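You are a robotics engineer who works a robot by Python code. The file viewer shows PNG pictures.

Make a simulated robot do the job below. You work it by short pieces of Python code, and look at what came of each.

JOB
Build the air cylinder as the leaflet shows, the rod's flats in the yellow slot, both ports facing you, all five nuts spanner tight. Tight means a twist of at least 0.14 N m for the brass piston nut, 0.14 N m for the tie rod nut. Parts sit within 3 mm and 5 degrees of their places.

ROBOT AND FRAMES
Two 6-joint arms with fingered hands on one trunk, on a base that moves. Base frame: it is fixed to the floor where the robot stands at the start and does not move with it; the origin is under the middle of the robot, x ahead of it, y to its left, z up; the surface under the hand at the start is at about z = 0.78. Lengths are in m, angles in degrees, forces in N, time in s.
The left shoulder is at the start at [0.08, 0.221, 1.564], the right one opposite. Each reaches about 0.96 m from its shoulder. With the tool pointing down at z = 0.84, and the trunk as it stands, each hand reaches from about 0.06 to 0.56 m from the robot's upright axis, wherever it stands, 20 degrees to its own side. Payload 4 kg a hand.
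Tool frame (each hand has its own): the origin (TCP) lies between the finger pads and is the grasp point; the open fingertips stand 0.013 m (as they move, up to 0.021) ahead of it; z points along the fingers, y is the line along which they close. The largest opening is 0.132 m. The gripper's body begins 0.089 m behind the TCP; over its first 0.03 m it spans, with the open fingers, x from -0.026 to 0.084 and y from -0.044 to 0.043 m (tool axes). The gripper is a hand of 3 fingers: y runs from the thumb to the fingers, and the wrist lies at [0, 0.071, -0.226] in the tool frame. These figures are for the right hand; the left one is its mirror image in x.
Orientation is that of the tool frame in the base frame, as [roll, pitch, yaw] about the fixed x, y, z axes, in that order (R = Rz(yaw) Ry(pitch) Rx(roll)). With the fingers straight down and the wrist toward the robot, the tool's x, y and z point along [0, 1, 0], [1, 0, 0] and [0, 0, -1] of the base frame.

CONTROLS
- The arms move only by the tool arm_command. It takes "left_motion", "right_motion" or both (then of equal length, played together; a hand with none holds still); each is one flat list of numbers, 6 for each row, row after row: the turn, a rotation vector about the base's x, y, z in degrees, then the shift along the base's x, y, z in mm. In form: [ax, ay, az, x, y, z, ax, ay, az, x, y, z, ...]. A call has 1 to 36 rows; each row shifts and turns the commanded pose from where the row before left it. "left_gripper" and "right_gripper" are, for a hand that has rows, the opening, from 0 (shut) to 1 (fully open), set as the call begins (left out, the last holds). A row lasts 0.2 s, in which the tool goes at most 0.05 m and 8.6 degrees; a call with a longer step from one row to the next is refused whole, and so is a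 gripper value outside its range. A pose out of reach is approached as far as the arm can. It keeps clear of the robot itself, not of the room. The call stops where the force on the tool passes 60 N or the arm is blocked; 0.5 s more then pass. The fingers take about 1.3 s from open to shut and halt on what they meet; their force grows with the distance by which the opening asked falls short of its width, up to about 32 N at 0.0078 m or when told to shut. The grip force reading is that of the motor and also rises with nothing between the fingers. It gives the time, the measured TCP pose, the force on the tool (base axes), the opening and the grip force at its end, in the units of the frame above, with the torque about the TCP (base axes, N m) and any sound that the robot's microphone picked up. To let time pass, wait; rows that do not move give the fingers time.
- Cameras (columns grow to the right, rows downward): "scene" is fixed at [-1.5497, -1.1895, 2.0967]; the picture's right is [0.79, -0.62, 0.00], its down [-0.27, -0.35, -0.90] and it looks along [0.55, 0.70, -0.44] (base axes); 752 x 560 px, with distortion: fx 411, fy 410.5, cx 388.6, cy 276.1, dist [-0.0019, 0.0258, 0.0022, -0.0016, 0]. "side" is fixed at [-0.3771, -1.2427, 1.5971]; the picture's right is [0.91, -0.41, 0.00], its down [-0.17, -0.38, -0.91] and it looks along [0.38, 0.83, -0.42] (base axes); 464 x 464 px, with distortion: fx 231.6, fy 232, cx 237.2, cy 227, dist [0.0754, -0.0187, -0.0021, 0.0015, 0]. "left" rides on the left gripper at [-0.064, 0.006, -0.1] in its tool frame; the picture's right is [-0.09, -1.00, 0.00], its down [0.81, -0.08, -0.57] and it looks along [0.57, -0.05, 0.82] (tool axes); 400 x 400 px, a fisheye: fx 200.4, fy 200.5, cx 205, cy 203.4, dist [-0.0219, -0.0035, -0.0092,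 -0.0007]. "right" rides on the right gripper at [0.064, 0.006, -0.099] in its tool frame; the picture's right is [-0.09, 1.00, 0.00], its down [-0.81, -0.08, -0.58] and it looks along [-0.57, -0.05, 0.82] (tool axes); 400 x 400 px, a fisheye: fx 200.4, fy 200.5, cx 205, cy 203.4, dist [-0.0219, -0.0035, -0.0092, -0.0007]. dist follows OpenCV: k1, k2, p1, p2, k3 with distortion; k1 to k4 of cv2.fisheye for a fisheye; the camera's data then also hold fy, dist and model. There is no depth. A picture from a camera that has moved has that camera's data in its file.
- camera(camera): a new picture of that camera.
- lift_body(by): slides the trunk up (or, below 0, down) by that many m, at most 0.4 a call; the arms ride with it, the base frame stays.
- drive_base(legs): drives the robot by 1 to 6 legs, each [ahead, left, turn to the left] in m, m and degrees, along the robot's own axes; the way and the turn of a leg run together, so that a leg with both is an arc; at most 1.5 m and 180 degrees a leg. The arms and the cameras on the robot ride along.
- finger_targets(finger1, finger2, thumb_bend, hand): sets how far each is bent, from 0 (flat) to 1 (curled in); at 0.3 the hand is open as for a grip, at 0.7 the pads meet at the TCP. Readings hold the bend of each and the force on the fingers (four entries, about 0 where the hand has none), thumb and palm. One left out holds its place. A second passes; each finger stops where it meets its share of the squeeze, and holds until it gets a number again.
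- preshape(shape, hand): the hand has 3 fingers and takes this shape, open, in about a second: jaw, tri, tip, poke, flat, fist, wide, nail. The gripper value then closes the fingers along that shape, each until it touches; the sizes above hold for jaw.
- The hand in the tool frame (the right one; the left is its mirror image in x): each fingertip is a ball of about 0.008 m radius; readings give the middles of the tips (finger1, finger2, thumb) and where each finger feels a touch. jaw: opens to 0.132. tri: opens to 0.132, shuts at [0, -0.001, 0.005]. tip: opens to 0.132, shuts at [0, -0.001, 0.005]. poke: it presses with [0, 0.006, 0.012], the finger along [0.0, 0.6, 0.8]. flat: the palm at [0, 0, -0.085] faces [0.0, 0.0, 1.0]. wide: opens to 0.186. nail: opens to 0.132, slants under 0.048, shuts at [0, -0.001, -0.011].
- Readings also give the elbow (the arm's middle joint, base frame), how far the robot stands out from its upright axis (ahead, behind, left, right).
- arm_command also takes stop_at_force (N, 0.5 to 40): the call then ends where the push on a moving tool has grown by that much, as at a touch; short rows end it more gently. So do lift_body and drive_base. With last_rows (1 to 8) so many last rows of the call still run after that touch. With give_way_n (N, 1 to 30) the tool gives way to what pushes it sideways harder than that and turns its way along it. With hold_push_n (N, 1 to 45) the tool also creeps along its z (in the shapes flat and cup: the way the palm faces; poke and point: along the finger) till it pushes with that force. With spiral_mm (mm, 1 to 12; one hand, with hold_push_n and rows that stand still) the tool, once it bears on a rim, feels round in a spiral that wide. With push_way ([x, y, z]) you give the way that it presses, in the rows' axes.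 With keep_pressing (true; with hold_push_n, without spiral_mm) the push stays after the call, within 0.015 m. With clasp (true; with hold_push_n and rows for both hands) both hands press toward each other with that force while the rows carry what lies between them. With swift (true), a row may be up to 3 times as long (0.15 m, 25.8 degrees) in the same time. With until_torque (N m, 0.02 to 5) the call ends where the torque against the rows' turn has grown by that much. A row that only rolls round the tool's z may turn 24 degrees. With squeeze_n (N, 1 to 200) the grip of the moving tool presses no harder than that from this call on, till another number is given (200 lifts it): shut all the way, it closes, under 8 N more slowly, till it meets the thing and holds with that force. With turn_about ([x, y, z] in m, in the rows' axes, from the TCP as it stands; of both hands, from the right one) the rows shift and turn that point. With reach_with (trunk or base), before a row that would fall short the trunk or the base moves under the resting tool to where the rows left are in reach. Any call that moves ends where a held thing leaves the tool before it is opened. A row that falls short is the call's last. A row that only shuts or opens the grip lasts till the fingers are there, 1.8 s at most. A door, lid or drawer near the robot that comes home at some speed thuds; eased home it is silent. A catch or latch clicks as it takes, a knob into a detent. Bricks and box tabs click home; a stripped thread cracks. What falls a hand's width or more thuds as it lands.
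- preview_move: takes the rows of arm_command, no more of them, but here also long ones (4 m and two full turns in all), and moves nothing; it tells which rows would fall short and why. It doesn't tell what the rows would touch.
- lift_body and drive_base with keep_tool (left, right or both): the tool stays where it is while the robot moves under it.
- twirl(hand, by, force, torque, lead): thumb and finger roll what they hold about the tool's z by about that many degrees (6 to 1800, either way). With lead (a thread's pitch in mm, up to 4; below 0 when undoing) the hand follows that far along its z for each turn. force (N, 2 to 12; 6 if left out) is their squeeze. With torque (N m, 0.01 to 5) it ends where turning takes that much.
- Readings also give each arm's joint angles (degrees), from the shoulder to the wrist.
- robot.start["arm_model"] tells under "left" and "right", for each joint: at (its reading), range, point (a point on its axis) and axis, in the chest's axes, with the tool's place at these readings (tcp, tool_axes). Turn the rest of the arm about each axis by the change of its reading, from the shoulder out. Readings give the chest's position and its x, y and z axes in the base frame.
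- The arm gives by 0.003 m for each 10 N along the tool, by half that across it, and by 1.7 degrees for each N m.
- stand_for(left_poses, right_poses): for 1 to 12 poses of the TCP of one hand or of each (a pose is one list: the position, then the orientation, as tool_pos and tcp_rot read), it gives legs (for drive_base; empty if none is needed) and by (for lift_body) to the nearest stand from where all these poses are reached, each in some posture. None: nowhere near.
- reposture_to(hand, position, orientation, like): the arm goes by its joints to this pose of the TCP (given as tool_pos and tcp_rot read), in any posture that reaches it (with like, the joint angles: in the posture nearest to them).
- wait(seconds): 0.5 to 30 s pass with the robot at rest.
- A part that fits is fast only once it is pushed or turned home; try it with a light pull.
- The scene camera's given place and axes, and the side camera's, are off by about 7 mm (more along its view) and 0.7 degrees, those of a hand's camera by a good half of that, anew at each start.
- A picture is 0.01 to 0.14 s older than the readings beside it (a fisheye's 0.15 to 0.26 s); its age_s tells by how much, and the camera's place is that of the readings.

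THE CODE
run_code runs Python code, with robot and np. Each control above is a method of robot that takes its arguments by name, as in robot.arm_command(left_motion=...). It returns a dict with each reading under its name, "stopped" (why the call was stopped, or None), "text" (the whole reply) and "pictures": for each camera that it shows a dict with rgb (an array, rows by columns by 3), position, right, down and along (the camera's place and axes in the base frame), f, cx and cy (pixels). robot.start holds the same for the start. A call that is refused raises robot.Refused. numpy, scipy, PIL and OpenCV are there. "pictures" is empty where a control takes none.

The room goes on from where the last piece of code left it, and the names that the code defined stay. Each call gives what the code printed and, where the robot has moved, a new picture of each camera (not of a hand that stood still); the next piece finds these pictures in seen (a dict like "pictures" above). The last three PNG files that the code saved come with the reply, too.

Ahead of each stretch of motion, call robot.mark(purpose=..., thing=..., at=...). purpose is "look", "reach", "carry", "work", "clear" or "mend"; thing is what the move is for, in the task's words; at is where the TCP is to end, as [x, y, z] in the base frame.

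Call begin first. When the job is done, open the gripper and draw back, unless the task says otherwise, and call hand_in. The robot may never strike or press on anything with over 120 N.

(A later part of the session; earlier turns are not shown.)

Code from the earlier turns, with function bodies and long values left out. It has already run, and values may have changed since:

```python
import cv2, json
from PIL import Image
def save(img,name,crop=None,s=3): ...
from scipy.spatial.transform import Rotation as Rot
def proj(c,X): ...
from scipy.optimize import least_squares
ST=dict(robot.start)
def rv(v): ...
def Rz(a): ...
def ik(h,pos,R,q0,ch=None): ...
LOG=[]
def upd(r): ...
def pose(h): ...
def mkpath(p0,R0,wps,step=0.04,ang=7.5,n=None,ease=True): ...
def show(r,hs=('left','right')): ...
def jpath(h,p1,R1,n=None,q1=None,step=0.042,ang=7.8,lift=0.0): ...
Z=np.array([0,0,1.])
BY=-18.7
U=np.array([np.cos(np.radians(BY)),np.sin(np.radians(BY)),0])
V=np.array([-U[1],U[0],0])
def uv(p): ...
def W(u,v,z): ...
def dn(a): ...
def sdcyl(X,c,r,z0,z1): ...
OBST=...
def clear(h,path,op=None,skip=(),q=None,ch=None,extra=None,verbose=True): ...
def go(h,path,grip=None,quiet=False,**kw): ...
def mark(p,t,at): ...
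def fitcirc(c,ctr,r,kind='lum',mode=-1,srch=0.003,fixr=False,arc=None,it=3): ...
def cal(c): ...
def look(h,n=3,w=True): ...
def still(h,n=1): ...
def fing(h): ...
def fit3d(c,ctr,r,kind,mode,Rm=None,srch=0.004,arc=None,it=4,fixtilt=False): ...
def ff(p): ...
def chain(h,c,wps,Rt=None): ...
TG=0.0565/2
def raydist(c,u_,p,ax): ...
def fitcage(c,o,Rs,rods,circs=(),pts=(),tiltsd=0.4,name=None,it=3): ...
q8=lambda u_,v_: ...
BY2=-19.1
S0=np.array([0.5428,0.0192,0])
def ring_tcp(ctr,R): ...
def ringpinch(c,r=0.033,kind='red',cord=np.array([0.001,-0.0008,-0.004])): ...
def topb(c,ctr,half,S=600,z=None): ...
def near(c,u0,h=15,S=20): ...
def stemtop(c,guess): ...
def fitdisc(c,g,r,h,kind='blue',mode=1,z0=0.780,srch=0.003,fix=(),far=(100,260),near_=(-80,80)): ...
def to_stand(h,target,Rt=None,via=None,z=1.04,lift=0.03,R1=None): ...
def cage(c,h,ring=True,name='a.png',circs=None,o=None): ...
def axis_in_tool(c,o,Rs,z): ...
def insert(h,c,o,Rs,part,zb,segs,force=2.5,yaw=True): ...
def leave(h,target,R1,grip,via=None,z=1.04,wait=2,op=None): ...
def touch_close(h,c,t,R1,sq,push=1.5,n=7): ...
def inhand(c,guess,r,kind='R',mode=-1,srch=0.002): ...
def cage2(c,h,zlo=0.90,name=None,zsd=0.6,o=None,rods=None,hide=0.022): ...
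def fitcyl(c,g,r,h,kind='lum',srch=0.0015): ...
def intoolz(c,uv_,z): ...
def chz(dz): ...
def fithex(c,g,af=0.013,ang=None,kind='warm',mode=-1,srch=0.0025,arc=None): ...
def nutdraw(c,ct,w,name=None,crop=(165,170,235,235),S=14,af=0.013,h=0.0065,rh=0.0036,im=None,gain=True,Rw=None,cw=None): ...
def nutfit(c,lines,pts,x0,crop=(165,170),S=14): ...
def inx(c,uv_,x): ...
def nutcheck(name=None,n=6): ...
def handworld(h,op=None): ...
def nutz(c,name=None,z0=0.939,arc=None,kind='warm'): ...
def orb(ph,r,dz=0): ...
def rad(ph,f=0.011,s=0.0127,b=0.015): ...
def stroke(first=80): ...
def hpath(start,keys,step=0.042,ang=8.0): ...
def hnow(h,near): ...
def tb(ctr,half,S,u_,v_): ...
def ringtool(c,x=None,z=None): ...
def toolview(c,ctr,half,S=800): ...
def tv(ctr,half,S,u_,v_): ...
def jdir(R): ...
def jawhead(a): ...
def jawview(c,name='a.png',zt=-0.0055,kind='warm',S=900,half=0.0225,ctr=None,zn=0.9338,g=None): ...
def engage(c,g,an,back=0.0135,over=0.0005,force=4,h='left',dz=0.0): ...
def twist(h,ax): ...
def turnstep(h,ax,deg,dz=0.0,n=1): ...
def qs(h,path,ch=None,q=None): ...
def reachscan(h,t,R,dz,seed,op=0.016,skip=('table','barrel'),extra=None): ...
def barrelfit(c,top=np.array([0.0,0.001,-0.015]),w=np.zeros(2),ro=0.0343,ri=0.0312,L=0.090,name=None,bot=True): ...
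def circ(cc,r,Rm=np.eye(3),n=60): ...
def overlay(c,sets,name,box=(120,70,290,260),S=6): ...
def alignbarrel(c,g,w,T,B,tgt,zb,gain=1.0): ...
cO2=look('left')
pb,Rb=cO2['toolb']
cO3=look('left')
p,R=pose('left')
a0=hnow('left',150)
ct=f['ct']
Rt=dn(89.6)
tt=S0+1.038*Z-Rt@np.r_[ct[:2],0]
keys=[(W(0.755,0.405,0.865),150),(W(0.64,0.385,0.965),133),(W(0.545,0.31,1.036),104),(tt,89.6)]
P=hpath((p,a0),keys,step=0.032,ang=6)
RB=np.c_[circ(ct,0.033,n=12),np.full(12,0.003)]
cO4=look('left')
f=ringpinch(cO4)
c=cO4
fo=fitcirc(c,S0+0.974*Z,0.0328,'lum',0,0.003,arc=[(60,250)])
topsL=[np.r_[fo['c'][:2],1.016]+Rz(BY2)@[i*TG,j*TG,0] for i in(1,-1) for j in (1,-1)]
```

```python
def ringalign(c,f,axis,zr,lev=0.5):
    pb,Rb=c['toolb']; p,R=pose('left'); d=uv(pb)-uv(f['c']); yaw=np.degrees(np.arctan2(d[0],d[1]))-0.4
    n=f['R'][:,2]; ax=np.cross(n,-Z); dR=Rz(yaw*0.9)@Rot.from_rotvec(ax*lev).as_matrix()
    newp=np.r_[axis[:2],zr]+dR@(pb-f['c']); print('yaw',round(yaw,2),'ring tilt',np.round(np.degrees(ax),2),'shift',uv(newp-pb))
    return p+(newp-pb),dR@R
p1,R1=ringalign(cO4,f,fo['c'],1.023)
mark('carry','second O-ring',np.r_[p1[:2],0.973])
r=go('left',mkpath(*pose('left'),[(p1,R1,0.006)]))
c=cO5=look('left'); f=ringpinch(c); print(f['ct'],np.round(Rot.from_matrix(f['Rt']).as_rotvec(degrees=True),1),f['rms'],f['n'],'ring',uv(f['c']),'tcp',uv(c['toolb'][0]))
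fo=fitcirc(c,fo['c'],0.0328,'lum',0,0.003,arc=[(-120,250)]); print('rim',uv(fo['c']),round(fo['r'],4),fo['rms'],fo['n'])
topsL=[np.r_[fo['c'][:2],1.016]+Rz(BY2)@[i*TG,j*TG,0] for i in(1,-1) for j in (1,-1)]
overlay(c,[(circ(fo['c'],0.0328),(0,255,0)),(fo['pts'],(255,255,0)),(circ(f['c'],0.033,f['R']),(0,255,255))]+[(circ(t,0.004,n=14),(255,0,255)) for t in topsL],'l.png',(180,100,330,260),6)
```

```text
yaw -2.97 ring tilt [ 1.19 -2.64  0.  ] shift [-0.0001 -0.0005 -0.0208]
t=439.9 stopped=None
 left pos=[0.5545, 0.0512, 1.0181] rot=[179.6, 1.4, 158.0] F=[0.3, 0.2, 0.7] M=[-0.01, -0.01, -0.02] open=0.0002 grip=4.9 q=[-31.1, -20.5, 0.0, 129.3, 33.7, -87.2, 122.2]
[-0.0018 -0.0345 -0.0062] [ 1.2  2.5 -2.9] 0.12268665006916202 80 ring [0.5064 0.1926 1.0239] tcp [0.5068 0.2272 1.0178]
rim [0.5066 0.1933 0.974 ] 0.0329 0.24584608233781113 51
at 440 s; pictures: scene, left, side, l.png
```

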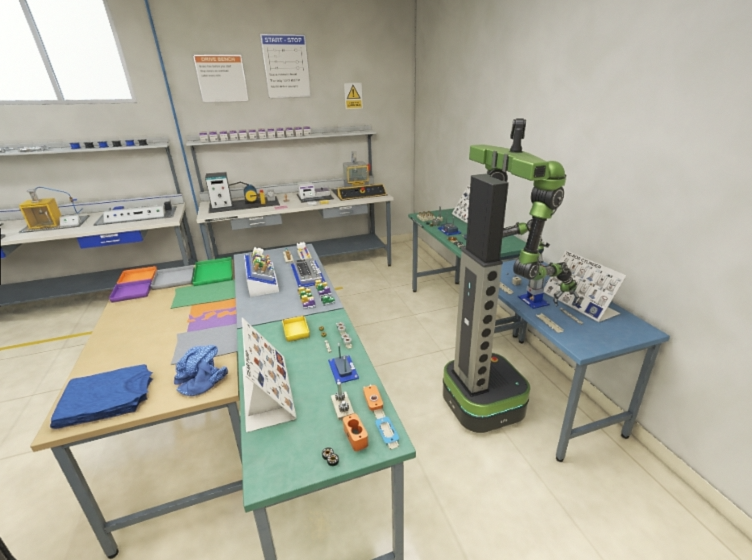

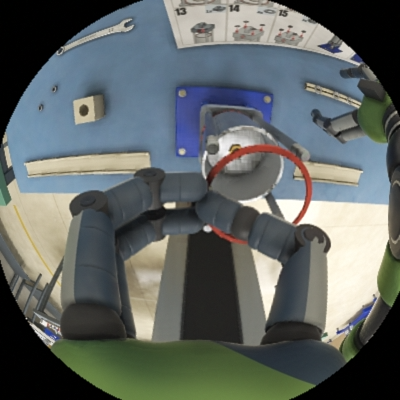

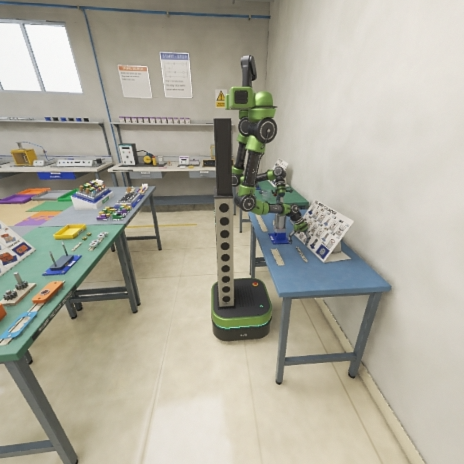

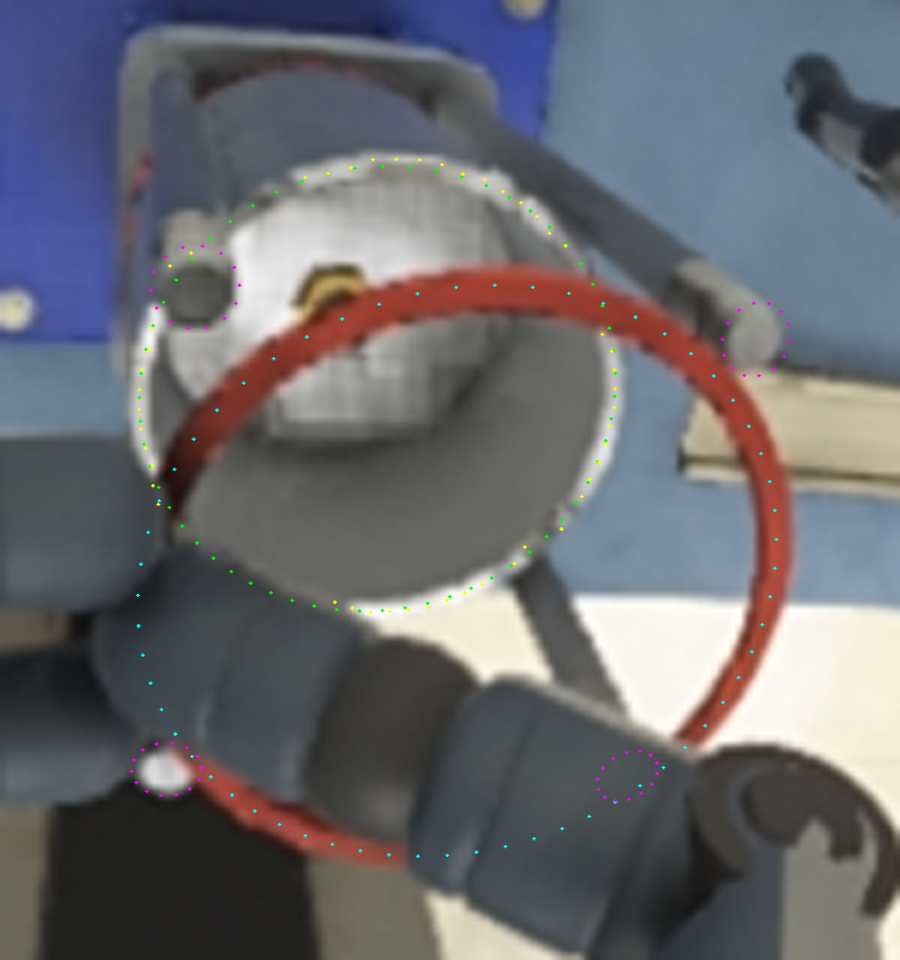

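```python
p,R=pose('left'); d=np.r_[(fo['c']-f['c'])[:2],0]; zo=p[2]-f['c'][2]
path=mkpath(p,R,[(p+d-0.002*Z,R,0.003),(np.r_[(p+d)[:2],1.008+zo],R,0.003),(np.r_[(p+d)[:2],0.985+zo],R,0.005),(np.r_[(p+d)[:2],0.9785+zo],R,0.002)])
r=go('left',path,stop_at_force=2); fing('left')
c=cO6=look('left'); f=ringpinch(c); print(f['ct'],np.round(Rot.from_matrix(f['Rt']).as_rotvec(degrees=True),1),f['rms'],f['n'],'ring',uv(f['c']),'tcp',uv(c['toolb'][0]),ST['left_force'])
overlay(c,[(circ(fo['c'],0.0328),(0,255,0)),(circ(f['c'],0.033,f['R']),(0,255,255))],'l.png',(150,100,350,280),5)
```

```text
t=443.8 stopped=None
 left pos=[0.5548, 0.0519, 0.9724] rot=[179.7, 1.4, 158.1] F=[0.4, -0.5, -0.2] M=[0.0, 0.02, 0.03] open=0.0002 grip=4.8 q=[-30.8, -21.7, 0.0, 122.4, 34.3, -80.6, 117.4]
 tips [[-0.0123, 0.0057, -0.0105], [0.0119, 0.0047, -0.0105], [0.0003, -0.0065, -0.0123]] ff [1.3, 1.8, 0.1, 0.0, 5.7, 0.0] bend [0.75, 0.76, 0.61] {'left_touch': [[-0.0073, -0.0008, -0.0048], [0.0069, 0.0003, -0.0053], [0.0009, -0.0021, -0.0034]], 'the left tool went since the first touch': [-0.0005, 0.0017, -0.0056]}
[-0.0017 -0.0352 -0.0058] [ 1.1  4.  -5.8] 0.13895497617807603 74 ring [0.5071 0.1925 0.9783] tcp [0.5076 0.2277 0.9728] [0.0, 0.3, 0.7]
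at 444 s; pictures: scene, left, side, l.png
```

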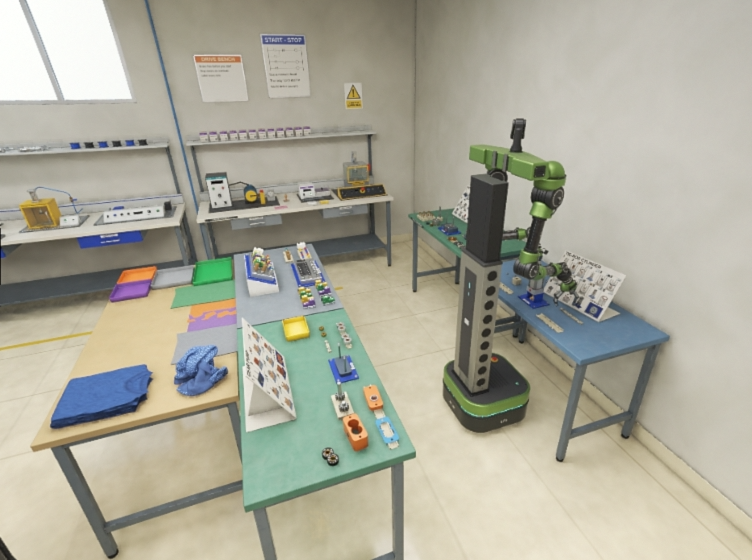

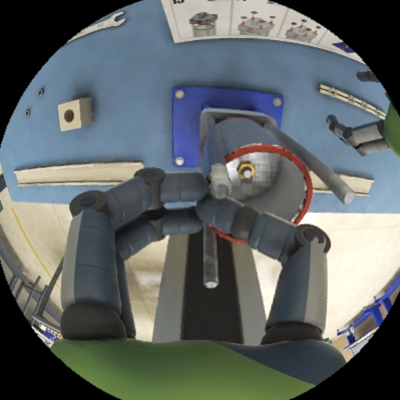

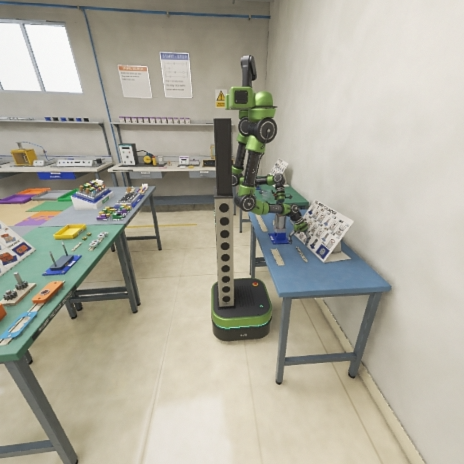

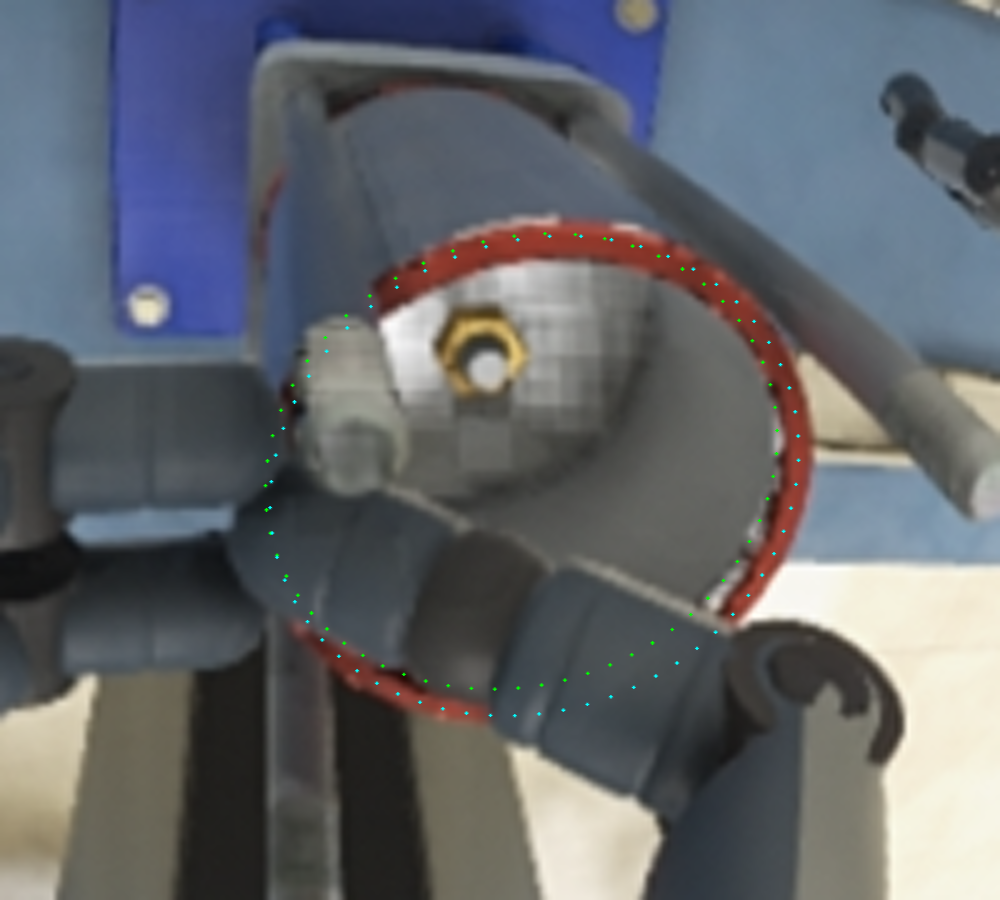

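```python
CAP=np.array([0.942,0.366,0.81]); cand=[]
for i,e in enumerate(LOG):
    if 'rgb' not in e or 'tool' not in e: continue
    d=CAP-e['position']; ang=np.degrees(np.arccos(d@e['along']/np.linalg.norm(d)))
    u_=proj(e,CAP)
    if ang<58 and u_[1]<310: cand.append((round(np.linalg.norm(d),3),i,e['hand'],round(ang),np.round(u_).astype(int).tolist()))
cand.sort(); print(cand[:14])
ims=[]
for d,i,h,ang,u_ in cand[:8]:
    e=LOG[i]; ec=cal(e); s=int(max(30,0.075/d*200)); x0,y0=max(0,u_[0]-s),max(0,u_[1]-s)
    im=cv2.resize(np.ascontiguousarray(e['rgb'][y0:y0+2*s,x0:x0+2*s]),(400,400),interpolation=cv2.INTER_CUBIC); cv2.putText(im,str(i),(5,25),0,0.8,(255,255,0),2); ims.append(im)
Image.fromarray(np.vstack([np.hstack(ims[:4]),np.hstack(ims[4:8])])).save('a.png')
```

```text
[(np.float64(0.159), 14, 'left', 57, [22, 147]), (np.float64(0.18), 12, 'left', 49, [53, 128]), (np.float64(0.212), 9, 'left', 32, [227, 93]), (np.float64(0.212), 10, 'left', 32, [227, 93]), (np.float64(0.262), 52, 'left', 29, [235, 300]), (np.float64(0.36), 7, 'left', 33, [218, 88]), (np.float64(0.371), 37, 'left', 58, [399, 192]), (np.float64(0.389), 44, 'left', 48, [365, 241]), (np.float64(0.402), 38, 'left', 52, [379, 172]), (np.float64(0.41), 28, 'left', 52, [379, 171]), (np.float64(0.41), 36, 'left', 52, [379, 171]), (np.float64(0.429), 41, 'left', 48, [366, 162]), (np.float64(0.444), 3, 'left', 22, [169, 136]), (np.float64(0.446), 43, 'left', 39, [341, 205])]
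at 444 s; pictures: a.png
```

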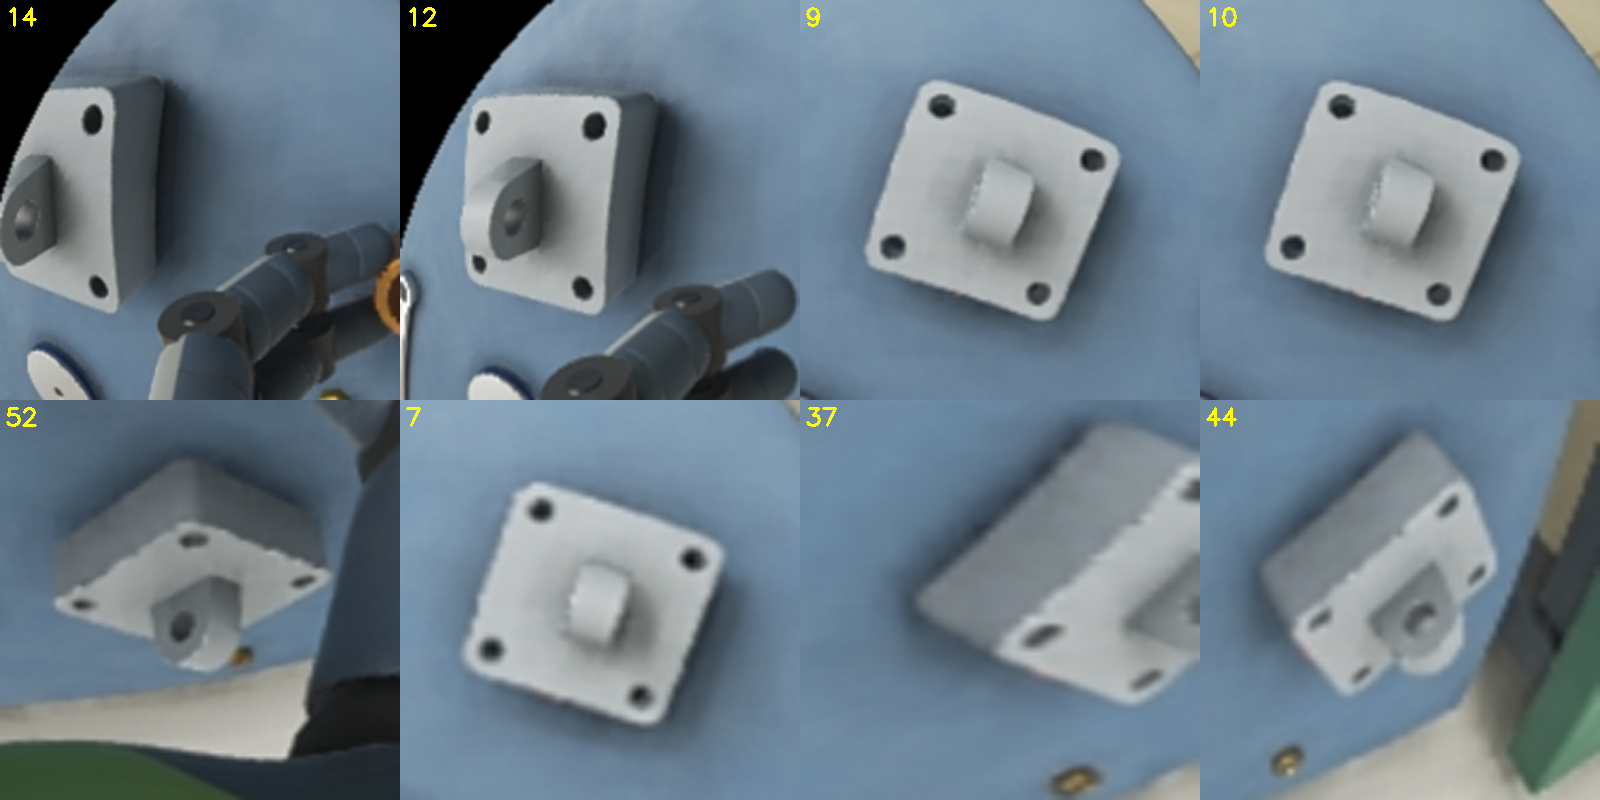

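```python
CH=np.array([(0.9637,0.3999),(0.9763,0.3449),(0.9212,0.3319),(0.9084,0.387)]); CAP=np.r_[CH.mean(0),0.811]
e=(CH[1]-CH[0])+(CH[2]-CH[3]); aC=np.degrees(np.arctan2(e[1],e[0]))-BY; print(CAP,uv(CAP),aC)
for dz in (0,-0.02,-0.04,-0.06):
    for z in (0.807,0.87):
        print(dz,z,reachscan('left',np.r_[CAP[:2],z],dn(aC),dz,[20,25,0,45,-35,-85,-60],op=0.09,skip=('table','cap')))
# port direction check in picture 44 and 9
for i in (9,44,37):
    ec=cal(LOG[i]); n_=dn(aC)[:,1]; print(i,proj(ec,CAP+0.0385*n_-0.013*Z))
ec=cal(LOG[44]); overlay(ec,[(np.c_[CH,np.full(4,0.811)],(0,255,0)),(CAP+0.0385*n_-0.013*Z,(255,255,0))],'a.png',(330,205,400,275),10)
```

```text
[0.9424 0.3659 0.811 ] [0.7753 0.6488 0.811 ] -58.30918392313684
0 0.807 None
0 0.87 (array([ 18,  32,   0,  40, -39, -85, -68]), {})
-0.02 0.807 None
-0.02 0.87 (array([ 18,  30,   0,  47, -39, -89, -72]), {})
-0.04 0.807 (array([ 18,  36,   0,  28, -40, -79, -63]), {})
-0.04 0.87 (array([ 18,  28,   0,  53, -39, -92, -74]), {})
-0.06 0.807 (array([ 18,  32,   0,  39, -39, -84, -68]), {})
-0.06 0.87 (array([ 18,  27,   0,  58, -39, -95, -77]), {})
9 [211.2645 122.7431]
44 [345.4393 248.2032]
37 [382.3154 203.5408]
at 444 s; pictures: a.png
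```

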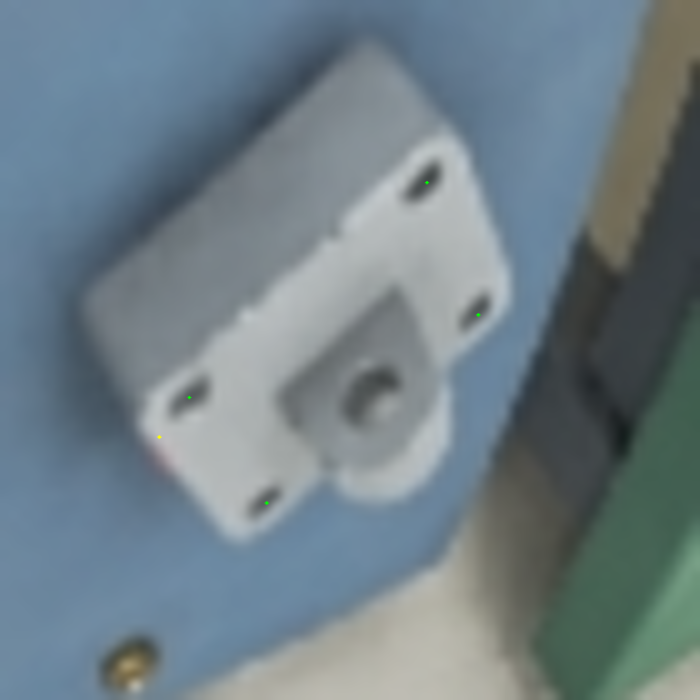

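```python
p,R=pose('left')
mark('clear','second O-ring',np.r_[p[:2],1.035])
r=go('left',still('left',2)+mkpath(p,R,[(p+0.008*Z,R,0.004),(np.r_[p[:2],1.035],R,0.018)]),grip=0.125,squeeze_n=200)
c=cO7=look('left')
f=fit3d(c,np.r_[fo['c'][:2],0.976],0.033,'red',0,srch=0.004); print('ring',uv(f['c']),np.round(np.degrees(f['R'][:2,2]),1),f['rms'],f['n'])
overlay(c,[(circ(f['c'],0.033,f['R']),(0,255,255))],'l.png',(180,100,330,260),6)
hc=np.r_[CAP[:2],0.887]
q1=ik('left',hc,dn(aC),np.array([18,32,0,40,-39,-85,-68.]))[0]
P=jpath('left',hc,dn(aC),q1=q1); res,q=clear('left',P,op=0.1)
print(np.round([np.r_[uv(p_),np.degrees(np.arccos(-R_[2,2]))] for p_,R_ in P],3))
```

```text
t=447.2 stopped=None
 left pos=[0.5544, 0.0533, 1.0357] rot=[179.6, 1.5, 158.0] F=[-0.2, 0.5, -0.3] M=[0.02, -0.02, -0.01] open=0.0171 grip=0.1 q=[-30.8, -20.0, 0.0, 131.8, 33.8, -89.8, 123.6]
ring [0.5067 0.1921 0.9769] [ 0.3 -0.3] 0.07558540069399489 110
left 26 rows; ikerr 0.0 jump 8 margin 19 [ 18  30   0  47 -39 -88 -71] {'leaflet': (0.004, 11), 'cage': (-0.013, 0), 'barrel': (0.02, 1), 'cap': (0.017, 21)}
[[ 0.54   0.239  1.023  7.107]
 [ 0.571  0.251  1.011 12.445]
 [ 0.601  0.264  1.002 17.535]
 [ 0.63   0.278  0.993 22.336]
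 [ 0.657  0.292  0.986 26.809]
 [ 0.683  0.307  0.98  30.91 ]
 [ 0.707  0.322  0.974 34.597]
 [ 0.73   0.337  0.969 37.827]
 [ 0.75   0.352  0.965 40.557]
 [ 0.77   0.367  0.96  42.748]
 [ 0.787  0.382  0.955 44.365]
 [ 0.802  0.397  0.95  45.381]
 [ 0.816  0.413  0.945 45.774]
 [ 0.827  0.428  0.939 45.533]
 [ 0.837  0.444  0.932 44.657]
 [ 0.843  0.46   0.926 43.154]
 [ 0.848  0.477  0.919 41.041]
 [ 0.85   0.494  0.912 38.342]
 [ 0.849  0.512  0.906 35.089]
 [ 0.846  0.53   0.9   31.318]
 [ 0.84   0.549  0.894 27.067]
 [ 0.832  0.568  0.89  22.376]
 [ 0.821  0.588  0.886 17.286]
 [ 0.808  0.608  0.885 11.835]
 [ 0.793  0.628  0.885  6.061]
 [ 0.775  0.649  0.887  0.   ]]
at 448 s; pictures: scene, left, side, l.png
```

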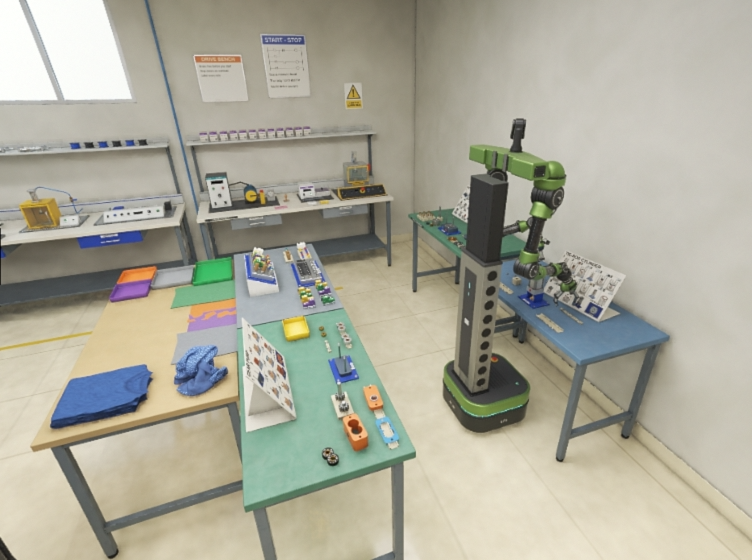

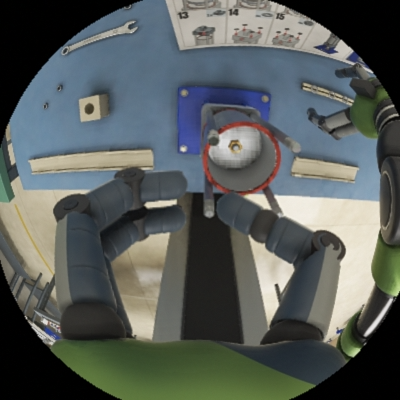

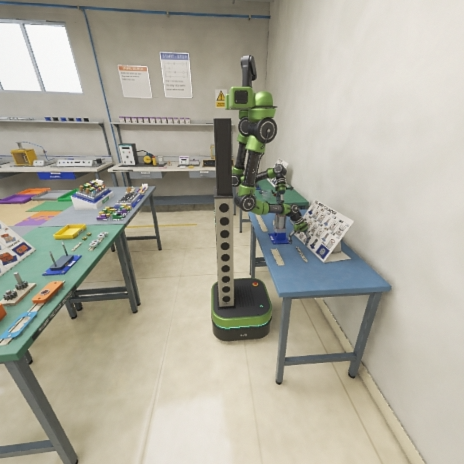

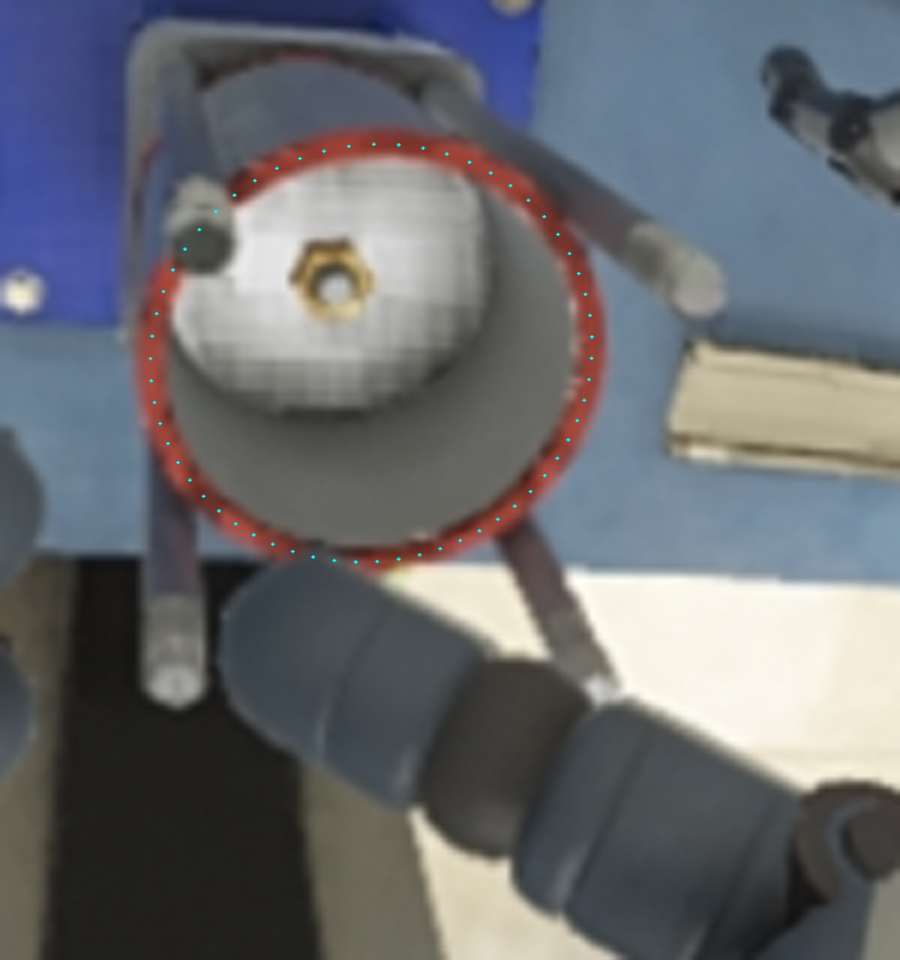

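```python
p,R=pose('left'); a0=hnow('left',90)
hc=np.r_[CAP[:2],0.887]
keys=[(W(0.535,0.325,1.035),66,[-10,0,0]),(W(0.62,0.45,0.975),18,[-28,0,0]),(W(0.715,0.575,0.915),-28,[-16,0,0]),(hc,aC,[0,0,0])]
P=hpath((p,a0),keys); res,q=clear('left',P,op=0.098); print(np.round(qs('left',P)).astype(int)[::3])
if min(v[0] for k,v in res.items() if k!='cage')>0.012 and qs('left',P)[:,-1].max()<1:
    mark('reach','rear cap',np.r_[CAP[:2],0.809])
    r=go('left',P,grip=0.098/0.132); fing('left')
    cC=look('left'); save(cC['rgb'],'l.png',(100,60,320,260),4)
```

```text
left 20 rows; ikerr 15.5 jump 14 margin 0 [ 18  30   0  47 -39 -88 -71] {'cage': (0.0, 0), 'barrel': (0.039, 1), 'cap': (0.03, 19)}
[[ -23  -18    0  131   36 -101  114    0]
 [ -13  -18    0  131   27 -115   84   11]
 [  -7  -19    0  126   12 -115   49   11]
 [   6  -14    0  117    2 -115    9    0]
 [  17   -2    0  100   -8 -114  -28    0]
 [  20   12    0   79  -20 -107  -54    0]
 [  19   26    0   55  -34  -94  -69    0]]
at 448 s; pictures: none, as the robot has not moved
```

```python
SH={'left':np.array([0.295,0.419]),'right':np.array([0.295,-0.023])}
def lean(h,pos,a,th):
    "key with the fingers leaning away from the shoulder by th"
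    d=uv(pos)[:2]-SH[h]; d=d[0]*U+d[1]*V; d/=np.linalg.norm(d); w=np.cross(-Z,d)*th
    return (pos,a,dn(a).T@w)
keys=[lean('left',W(0.545,0.325,1.035),66,18),lean('left',W(0.64,0.45,0.97),18,33),lean('left',W(0.725,0.575,0.912),-28,18),(hc,aC,[0,0,0])]
P=hpath((p,a0),keys); res,q=clear('left',P,op=0.098); Q=qs('left',P); print(np.round(Q).astype(int)[::3])
if min(v[0] for k,v in res.items() if k!='cage')>0.012 and res['cage'][0]>-0.003 and Q[:,-1].max()<1:
    mark('reach','rear cap',np.r_[CAP[:2],0.809])
    r=go('left',P,grip=0.098/0.132); fing('left')
    cC=look('left'); save(cC['rgb'],'l.png',(100,60,320,260),4)
```

```text
left 23 rows; ikerr 4.5 jump 15 margin 0 [ 18  30   0  47 -39 -88 -71] {'cage': (0.003, 1), 'barrel': (0.043, 1), 'cap': (0.03, 22)}
[[ -24  -22    0  133   37  -92  111    0]
 [   1  -24    0  132   44 -108   70    0]
 [   3  -19    0  127   29 -115   47    4]
 [   5  -18    0  121   13 -110   23    0]
 [  12   -9    0  110    1 -111   -6    0]
 [  12    1    0   95  -16 -111  -25    0]
 [  14   10    0   80  -30 -102  -45    0]
 [  18   23    0   58  -37  -92  -66    0]]
at 448 s; pictures: none, as the robot has not moved
```

```python
def resample(h,P,step=0.042,ang=7.9):
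    P=[pose(h)]+list(P); pos=np.array([x[0] for x in P]); Rr=Rot.from_matrix(np.array([x[1] for x in P]))
    cst=np.maximum(np.linalg.norm(np.diff(pos,axis=0),axis=1)/step,np.degrees((Rr[1:]*Rr[:-1].inv()).magnitude())/ang)+1e-6
    s=np.r_[0,np.cumsum(cst)]; n=int(np.ceil(s[-1]*1.01)); ss=np.linspace(0,s[-1],n+1)[1:]
    from scipy.spatial.transform import Slerp
    Rn=Slerp(s,Rr)(np.clip(ss,0,s[-1])).as_matrix()
    return [(np.array([np.interp(x,s,pos[:,i]) for i in range(3)]),Rn[j]) for j,x in enumerate(ss)]
P0=jpath('left',hc,dn(aC),q1=q1,n=80); n=len(P0); P=[]
for j,(p_,R_) in enumerate(P0):
    s=(j+1)/n; b=np.sin(np.pi*s); P.append((p_+b*(-0.085*U+0.035*V)+np.sin(np.pi*min(1,s*2.2))*(0.03*Z+0.02*V),R_))
P=resample('left',P); res,q=clear('left',P,op=0.098); Q=qs('left',P); print(np.round(Q).astype(int)[::3])
if min(v[0] for k,v in res.items() if k!='cage')>0.012 and res['cage'][0]>0 and Q[:,-1].max()<1:
    mark('reach','rear cap',np.r_[CAP[:2],0.809])
    r=go('left',P,grip=0.098/0.132); fing('left')
    cC=look('left'); save(cC['rgb'],'l.png',(100,60,320,260),4)
```

```text
left 23 rows; ikerr 0.0 jump 10 margin 16 [ 18  30   0  47 -39 -88 -71] {'cage': (-0.007, 0), 'barrel': (0.029, 1), 'cap': (0.017, 18)}
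[[-27 -20   0 131  31 -91 114   0]
 [-17 -18   0 127  22 -94  85   0]
 [ -9 -15   0 119  11 -93  56   0]
 [ -4 -10   0 106   1 -90  30   0]
 [  3  -3   0  96  -9 -90   3   0]
 [  9   6   0  84 -19 -90 -22   0]
 [ 13  15   0  69 -28 -90 -45   0]
 [ 17  26   0  53 -36 -89 -65   0]]
at 448 s; pictures: none, as the robot has not moved
```

```python
P=[]
for j,(p_,R_) in enumerate(P0):
    s=(j+1)/n; b=np.sin(np.pi*s); k=np.sin(np.pi*min(1,s*2.2)**0.6)
    P.append((p_+b*(-0.085*U+0.035*V)+k*(0.035*Z+0.02*V)+0.012*Z*np.sin(np.pi*s**3),R_))
P=resample('left',P); res,q=clear('left',P,op=0.098); Q=qs('left',P)
if min(v[0] for k,v in res.items() if k!='cage')>0.012 and res['cage'][0]>0.002 and Q[:,-1].max()<1:
    mark('reach','rear cap',np.r_[CAP[:2],0.809])
    r=go('left',P,grip=0.098/0.132); fing('left')
    cC=look('left'); save(cC['rgb'],'l.png',(100,60,320,260),4)
```

```text
left 23 rows; ikerr 0.0 jump 10 margin 14 [ 18  30   0  47 -39 -88 -71] {'cage': (0.001, 1), 'barrel': (0.044, 1), 'cap': (0.027, 20)}
at 448 s; pictures: none, as the robot has not moved
```

```python
rodsf=lambda X:np.min([sdcyl(X,(S0+Rz(BY)@[i*TG,j*TG,0])[:2],0.0045,0.88,1.017) for i in(1,-1) for j in(1,-1)],axis=0)
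OBST['cage']=rodsf
res,q=clear('left',P,op=0.098); res2,q=clear('left',P[:4],op=0.03)
if res['cage'][0]>0.005 and res2['cage'][0]>0.005:
    mark('reach','rear cap',np.r_[CAP[:2],0.809])
    r=go('left',P,grip=0.098/0.132); fing('left')
    cC=look('left'); save(cC['rgb'],'l.png',(100,60,320,260),4)
```

```text
left 23 rows; ikerr 0.0 jump 10 margin 14 [ 18  30   0  47 -39 -88 -71] {'cage': (0.003, 1), 'barrel': (0.044, 1), 'cap': (0.027, 20)}
left 4 rows; ikerr 0.0 jump 10 margin 14 [-17 -18   0 128  22 -95  86] {'cage': (0.012, 0), 'barrel': (0.053, 0)}
at 448 s; pictures: none, as the robot has not moved
```

```python
P2=[(p_+0.016*Z*max(0,1-j/10),R_) for j,(p_,R_) in enumerate(P)]
P2=resample('left',[(pose('left')[0]+0.014*Z,pose('left')[1])]+P2)
res,q=clear('left',P2,op=0.098)
if res['cage'][0]>0.008:
    mark('reach','rear cap',np.r_[CAP[:2],0.809])
    r=go('left',P2,grip=0.098/0.132); fing('left')
    cC=look('left'); save(cC['rgb'],'l.png',(100,60,320,260),4)
```

```text
left 23 rows; ikerr 0.0 jump 10 margin 12 [ 18  30   0  47 -39 -88 -71] {'cage': (0.015, 1), 'barrel': (0.058, 1), 'cap': (0.027, 20)}
t=453.0 stopped=None
 left pos=[0.9414, 0.3662, 0.8857] rot=[179.6, -0.2, 13.2] F=[0.2, 0.0, -0.8] M=[-0.05, 0.0, -0.01] open=0.0977 grip=0.1 q=[18.4, 27.9, 0.0, 50.2, -38.4, -89.0, -71.9]
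 tips [[-0.0117, 0.0569, 0.0045], [0.0122, 0.0565, 0.0052], [0.0002, -0.0586, 0.0044]] ff [0.1, 0.1, 0.1, 0.0, 0.0, 0.1] bend [0.4, 0.41, 0.41] {'left_touch': [[-0.0067, 0.0001, -0.0054], [0.0072, 0.0006, -0.0048], [0.0012, -0.0022, -0.004]], 'the left tool went since the first touch': [-0.0005, 0.0017, -0.0056]}
at 454 s; pictures: scene, left, side, l.png
```

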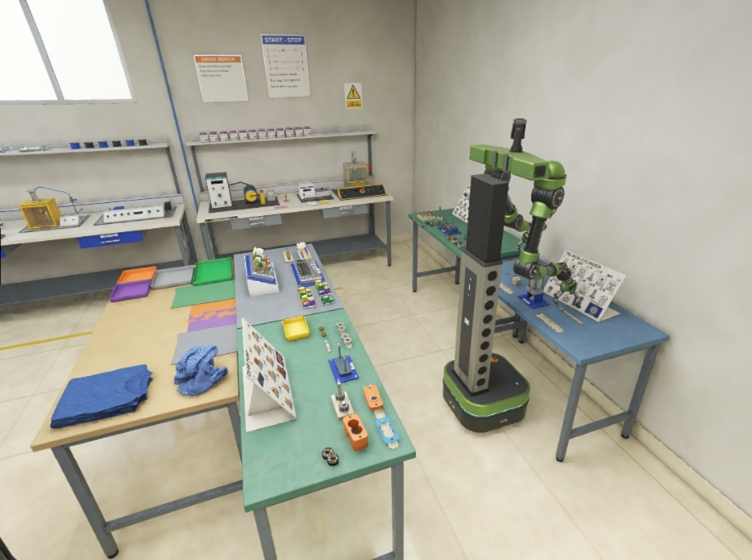

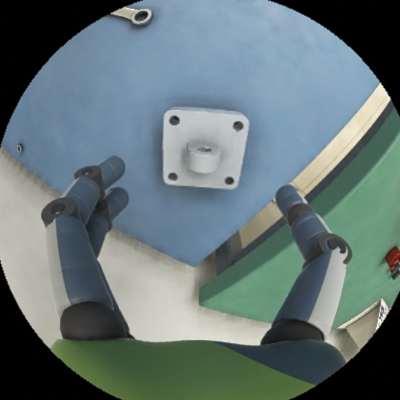

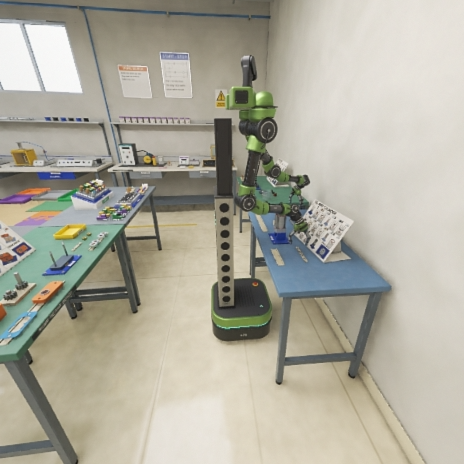

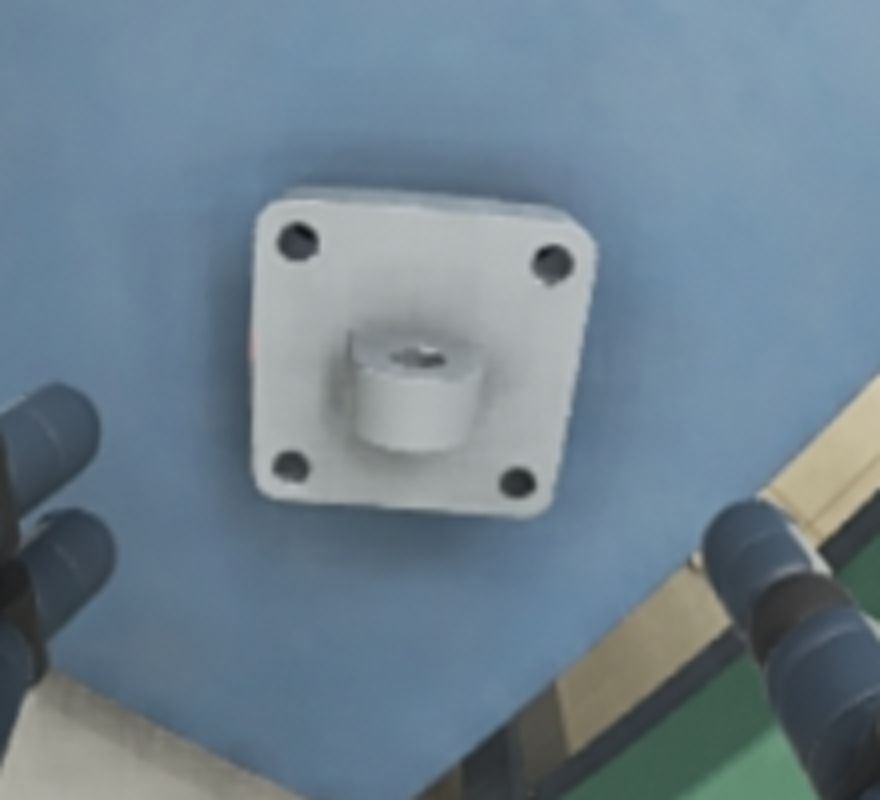

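```python
def holepx(c,X,r=0.0045,n=np.array([0,0,1.])):
    "centre of a dark hole near X, by its rim"
    f=fitcirc(c,X,r,'lum',1,0.0025,it=3); return f
def capfit(c,ctr,yaw,fixz=False,name=None,Rm=None,use=(0,1,2,3),fixtilt=True):
    ctr=np.array(ctr,float); Rm=Rz(yaw) if Rm is None else Rm; L=np.array([[1,1,0],[1,-1,0],[-1,-1,0],[-1,1,0]])*TG
    for k in range(3):
        H=[]
        for i in use:
            f=holepx(c,ctr+Rm@L[i]); H.append((i,f['uv'],f['r']))
        def fn(p):
            R_=rv(p[3:])@Rm; o=[(proj(c,ctr+p[:3]/1000+R_@L[i])-u_) for i,u_,_ in H]
            return np.r_[np.concatenate(o),p[2]*(5 if fixz else 0.001),p[3:5]*(5 if fixtilt else 0.03)]
        s=least_squares(fn,np.zeros(6)); ctr=ctr+s.x[:3]/1000; Rm=rv(s.x[3:])@Rm
    p,R=c['toolb']
    print('cap',ctr,'uv',uv(ctr),'heading',round(np.degrees(np.arctan2(Rm[1,0],Rm[0,0]))-BY,2),'tilt',np.round(np.degrees(Rm[:2,2]),2),'res',np.round(np.abs(s.fun[:-3]).max(),2),'r',np.round([h[2]*1000 for h in H],1),'in tool',R.T@(ctr-p))
    return ctr,Rm
cc,Rc_=capfit(cC,CAP,aC+BY); cc,Rc_=capfit(cC,CAP,aC+BY,fixz=True)
mark('reach','rear cap',np.r_[cc[:2],0.836])
r=upd(robot.lift_body(by=-0.05,keep_tool='right')); show(r)
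cC2=look('left'); cc,Rc_=capfit(cC2,cc,0,Rm=Rc_); cc2,Rc2=capfit(cC2,CAP,aC+BY,fixz=True); save(cC2['rgb'],'l.png',(100,60,320,260),4)
```

```text
cap [0.9426 0.3671 0.8114] uv [0.7752 0.6499 0.8114] heading -58.0 tilt [-0.01  0.01] res 0.23 r [4.6 4.5 4.5 4.4] in tool [ 0.0009 -0.0015  0.0743]
cap [0.9427 0.3671 0.811 ] uv [0.7753 0.65   0.811 ] heading -58.0 tilt [-0.01  0.01] res 0.29 r [4.6 4.5 4.6 4.4] in tool [ 0.001  -0.0015  0.0747]
t=454.9 stopped=None
 left pos=[0.9409, 0.3656, 0.8357] rot=[179.6, -0.2, 13.2] F=[0.4, 0.0, 0.2] M=[-0.01, 0.01, -0.05] open=0.0977 grip=0.0 q=[18.4, 27.9, 0.0, 50.1, -38.4, -89.0, -71.8]
 right pos=[0.5696, -0.1691, 0.8376] rot=[179.8, 0.0, -131.8] F=[-0.1, -0.7, -0.1] M=[0.01, 0.01, 0.0] open=0.0806 grip=0.1 q=[-17.4, -21.2, 0.0, 107.9, -29.3, -57.8, -130.1]
cap [0.9416 0.3673 0.8117] uv [0.7741 0.6498 0.8117] heading -57.95 tilt [-0.02  0.01] res 0.11 r [4.5 4.6 4.6 4.7] in tool [ 0.0009 -0.0016  0.0241]
cap [0.9419 0.3674 0.8111] uv [0.7743 0.65   0.8111] heading -57.95 tilt [-0.03 -0.  ] res 0.28 r [4.5 4.6 4.6 4.7] in tool [ 0.0011 -0.0016  0.0248]
at 455 s; pictures: scene, left, side, l.png
```

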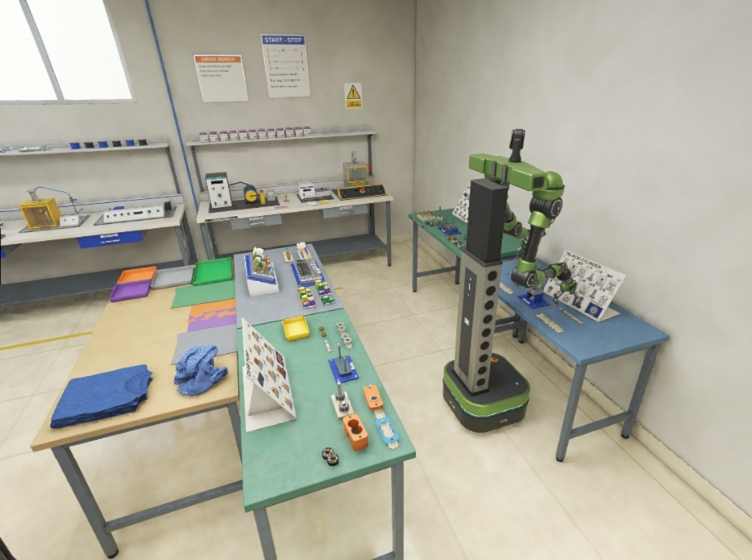

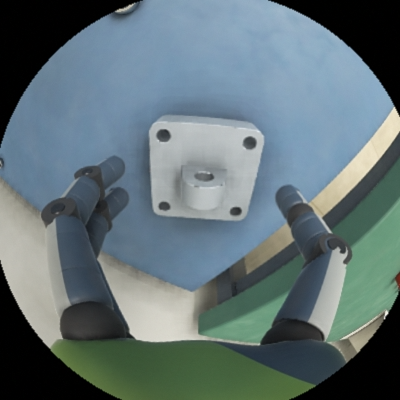

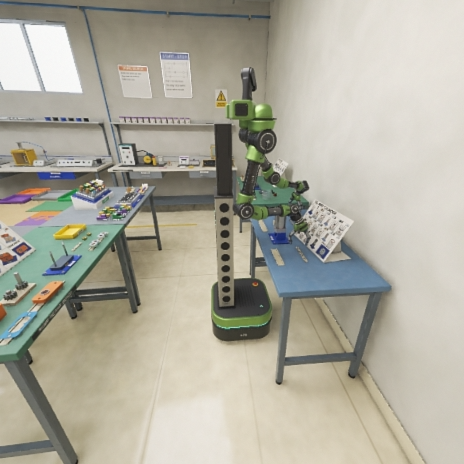

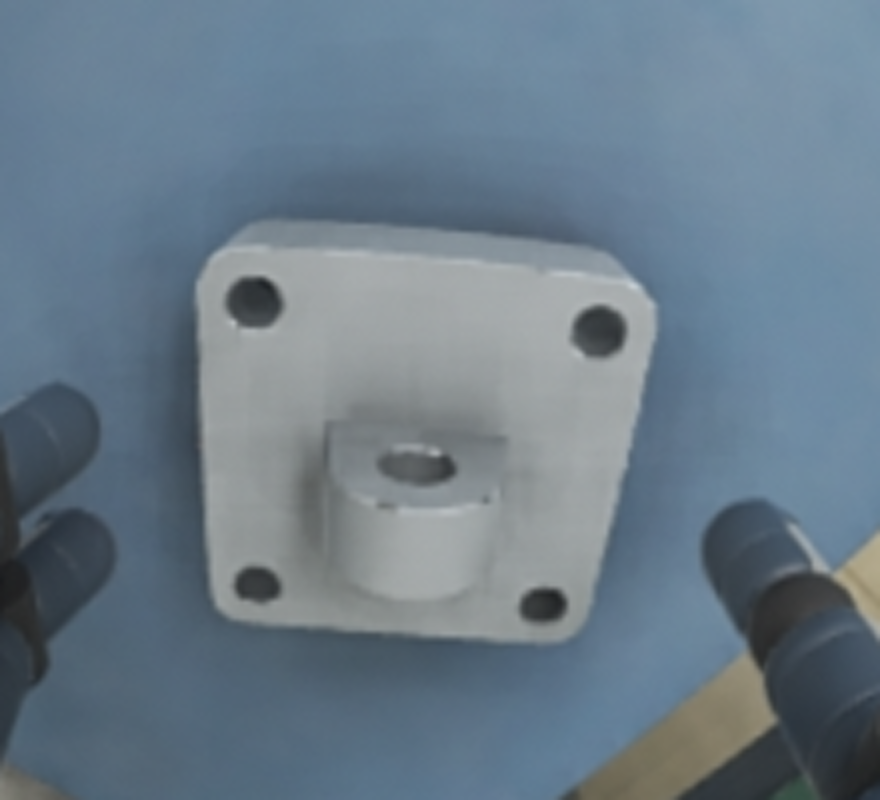

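```python
c=cC2; t=np.r_[cc[:2],0.8093]; Rg=dn(-57.95)
mark('reach','rear cap',t)
r=go('left',chain('left',c,[(t+0.008*Z,0.01),(t,0.004)],Rg),grip=0.088/0.132)
r=go('left',still('left',4),grip=0,squeeze_n=20); fing('left')
p,R=pose('left')
mark('carry','rear cap',S0+1.052*Z)
r=go('left',mkpath(p,R,[(p+0.004*Z,R,0.002),(p+0.03*Z,R,0.009)])); fing('left')
c=cC3=look('left'); pb,Rb=c['toolb']; cc,Rc_=capfit(c,pb+Rb@[0,0,-0.002],0,Rm=Rc_,fixtilt=False); save(c['rgb'],'l.png',(100,60,320,260),4); print(ST['left_force'])
```

```text
t=456.6 stopped=None
 left pos=[0.9422, 0.3681, 0.8091] rot=[-179.9, 0.1, 13.2] F=[0.4, -0.1, 0.4] M=[0.0, 0.01, 0.03] open=0.0878 grip=0.1 q=[18.4, 31.4, 0.0, 39.3, -39.0, -83.7, -67.5]
t=458.4 stopped=None
 left pos=[0.9421, 0.3685, 0.8091] rot=[180.0, 0.1, 13.2] F=[-0.3, 1.7, 0.1] M=[-0.09, -0.02, 0.02] open=0.0714 grip=19.3 q=[18.5, 31.4, 0.0, 39.4, -38.9, -83.6, -67.6]
 tips [[-0.0109, 0.0448, 0.0048], [0.012, 0.0456, 0.0052], [0.0006, -0.0428, 0.0019]] ff [9.6, 9.5, 0.0, 0.0, 20.4, 0.1] bend [0.48, 0.48, 0.48] {'left_touch': [[-0.0123, 0.0388, 0.0053], [0.0124, 0.0398, 0.0056], [-0.0006, -0.037, 0.0023]], 'the left tool went since the first touch': [-0.0005, 0.0017, -0.0056]}
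t=460.0 stopped=None
 left pos=[0.9413, 0.3673, 0.8392] rot=[-179.9, 0.1, 13.2] F=[-0.8, 0.4, -4.6] M=[0.02, 0.03, 0.01] open=0.0714 grip=20.3 q=[18.4, 28.1, 0.0, 50.3, -38.7, -89.6, -72.3]
 tips [[-0.0109, 0.0448, 0.0048], [0.012, 0.0456, 0.0052], [0.0006, -0.0428, 0.0019]] ff [9.9, 10.0, 0.0, 0.0, 19.8, 0.1] bend [0.48, 0.48, 0.48] {'left_touch': [[-0.0121, 0.039, 0.005], [0.0127, 0.0395, 0.0055], [0.0004, -0.0366, 0.0018]], 'the left tool went since the first touch': [-0.0005, 0.0017, -0.0056]}
cap [0.9421 0.367  0.8412] uv [0.7747 0.6496 0.8412] heading -58.41 tilt [-0.4  0.3] res 0.18 r [4.7 4.7 4.6 4.6] in tool [ 0.0002  0.0006 -0.002 ]
[-0.1, -0.4, -3.8]
at 460 s; pictures: scene, left, side, l.png
```

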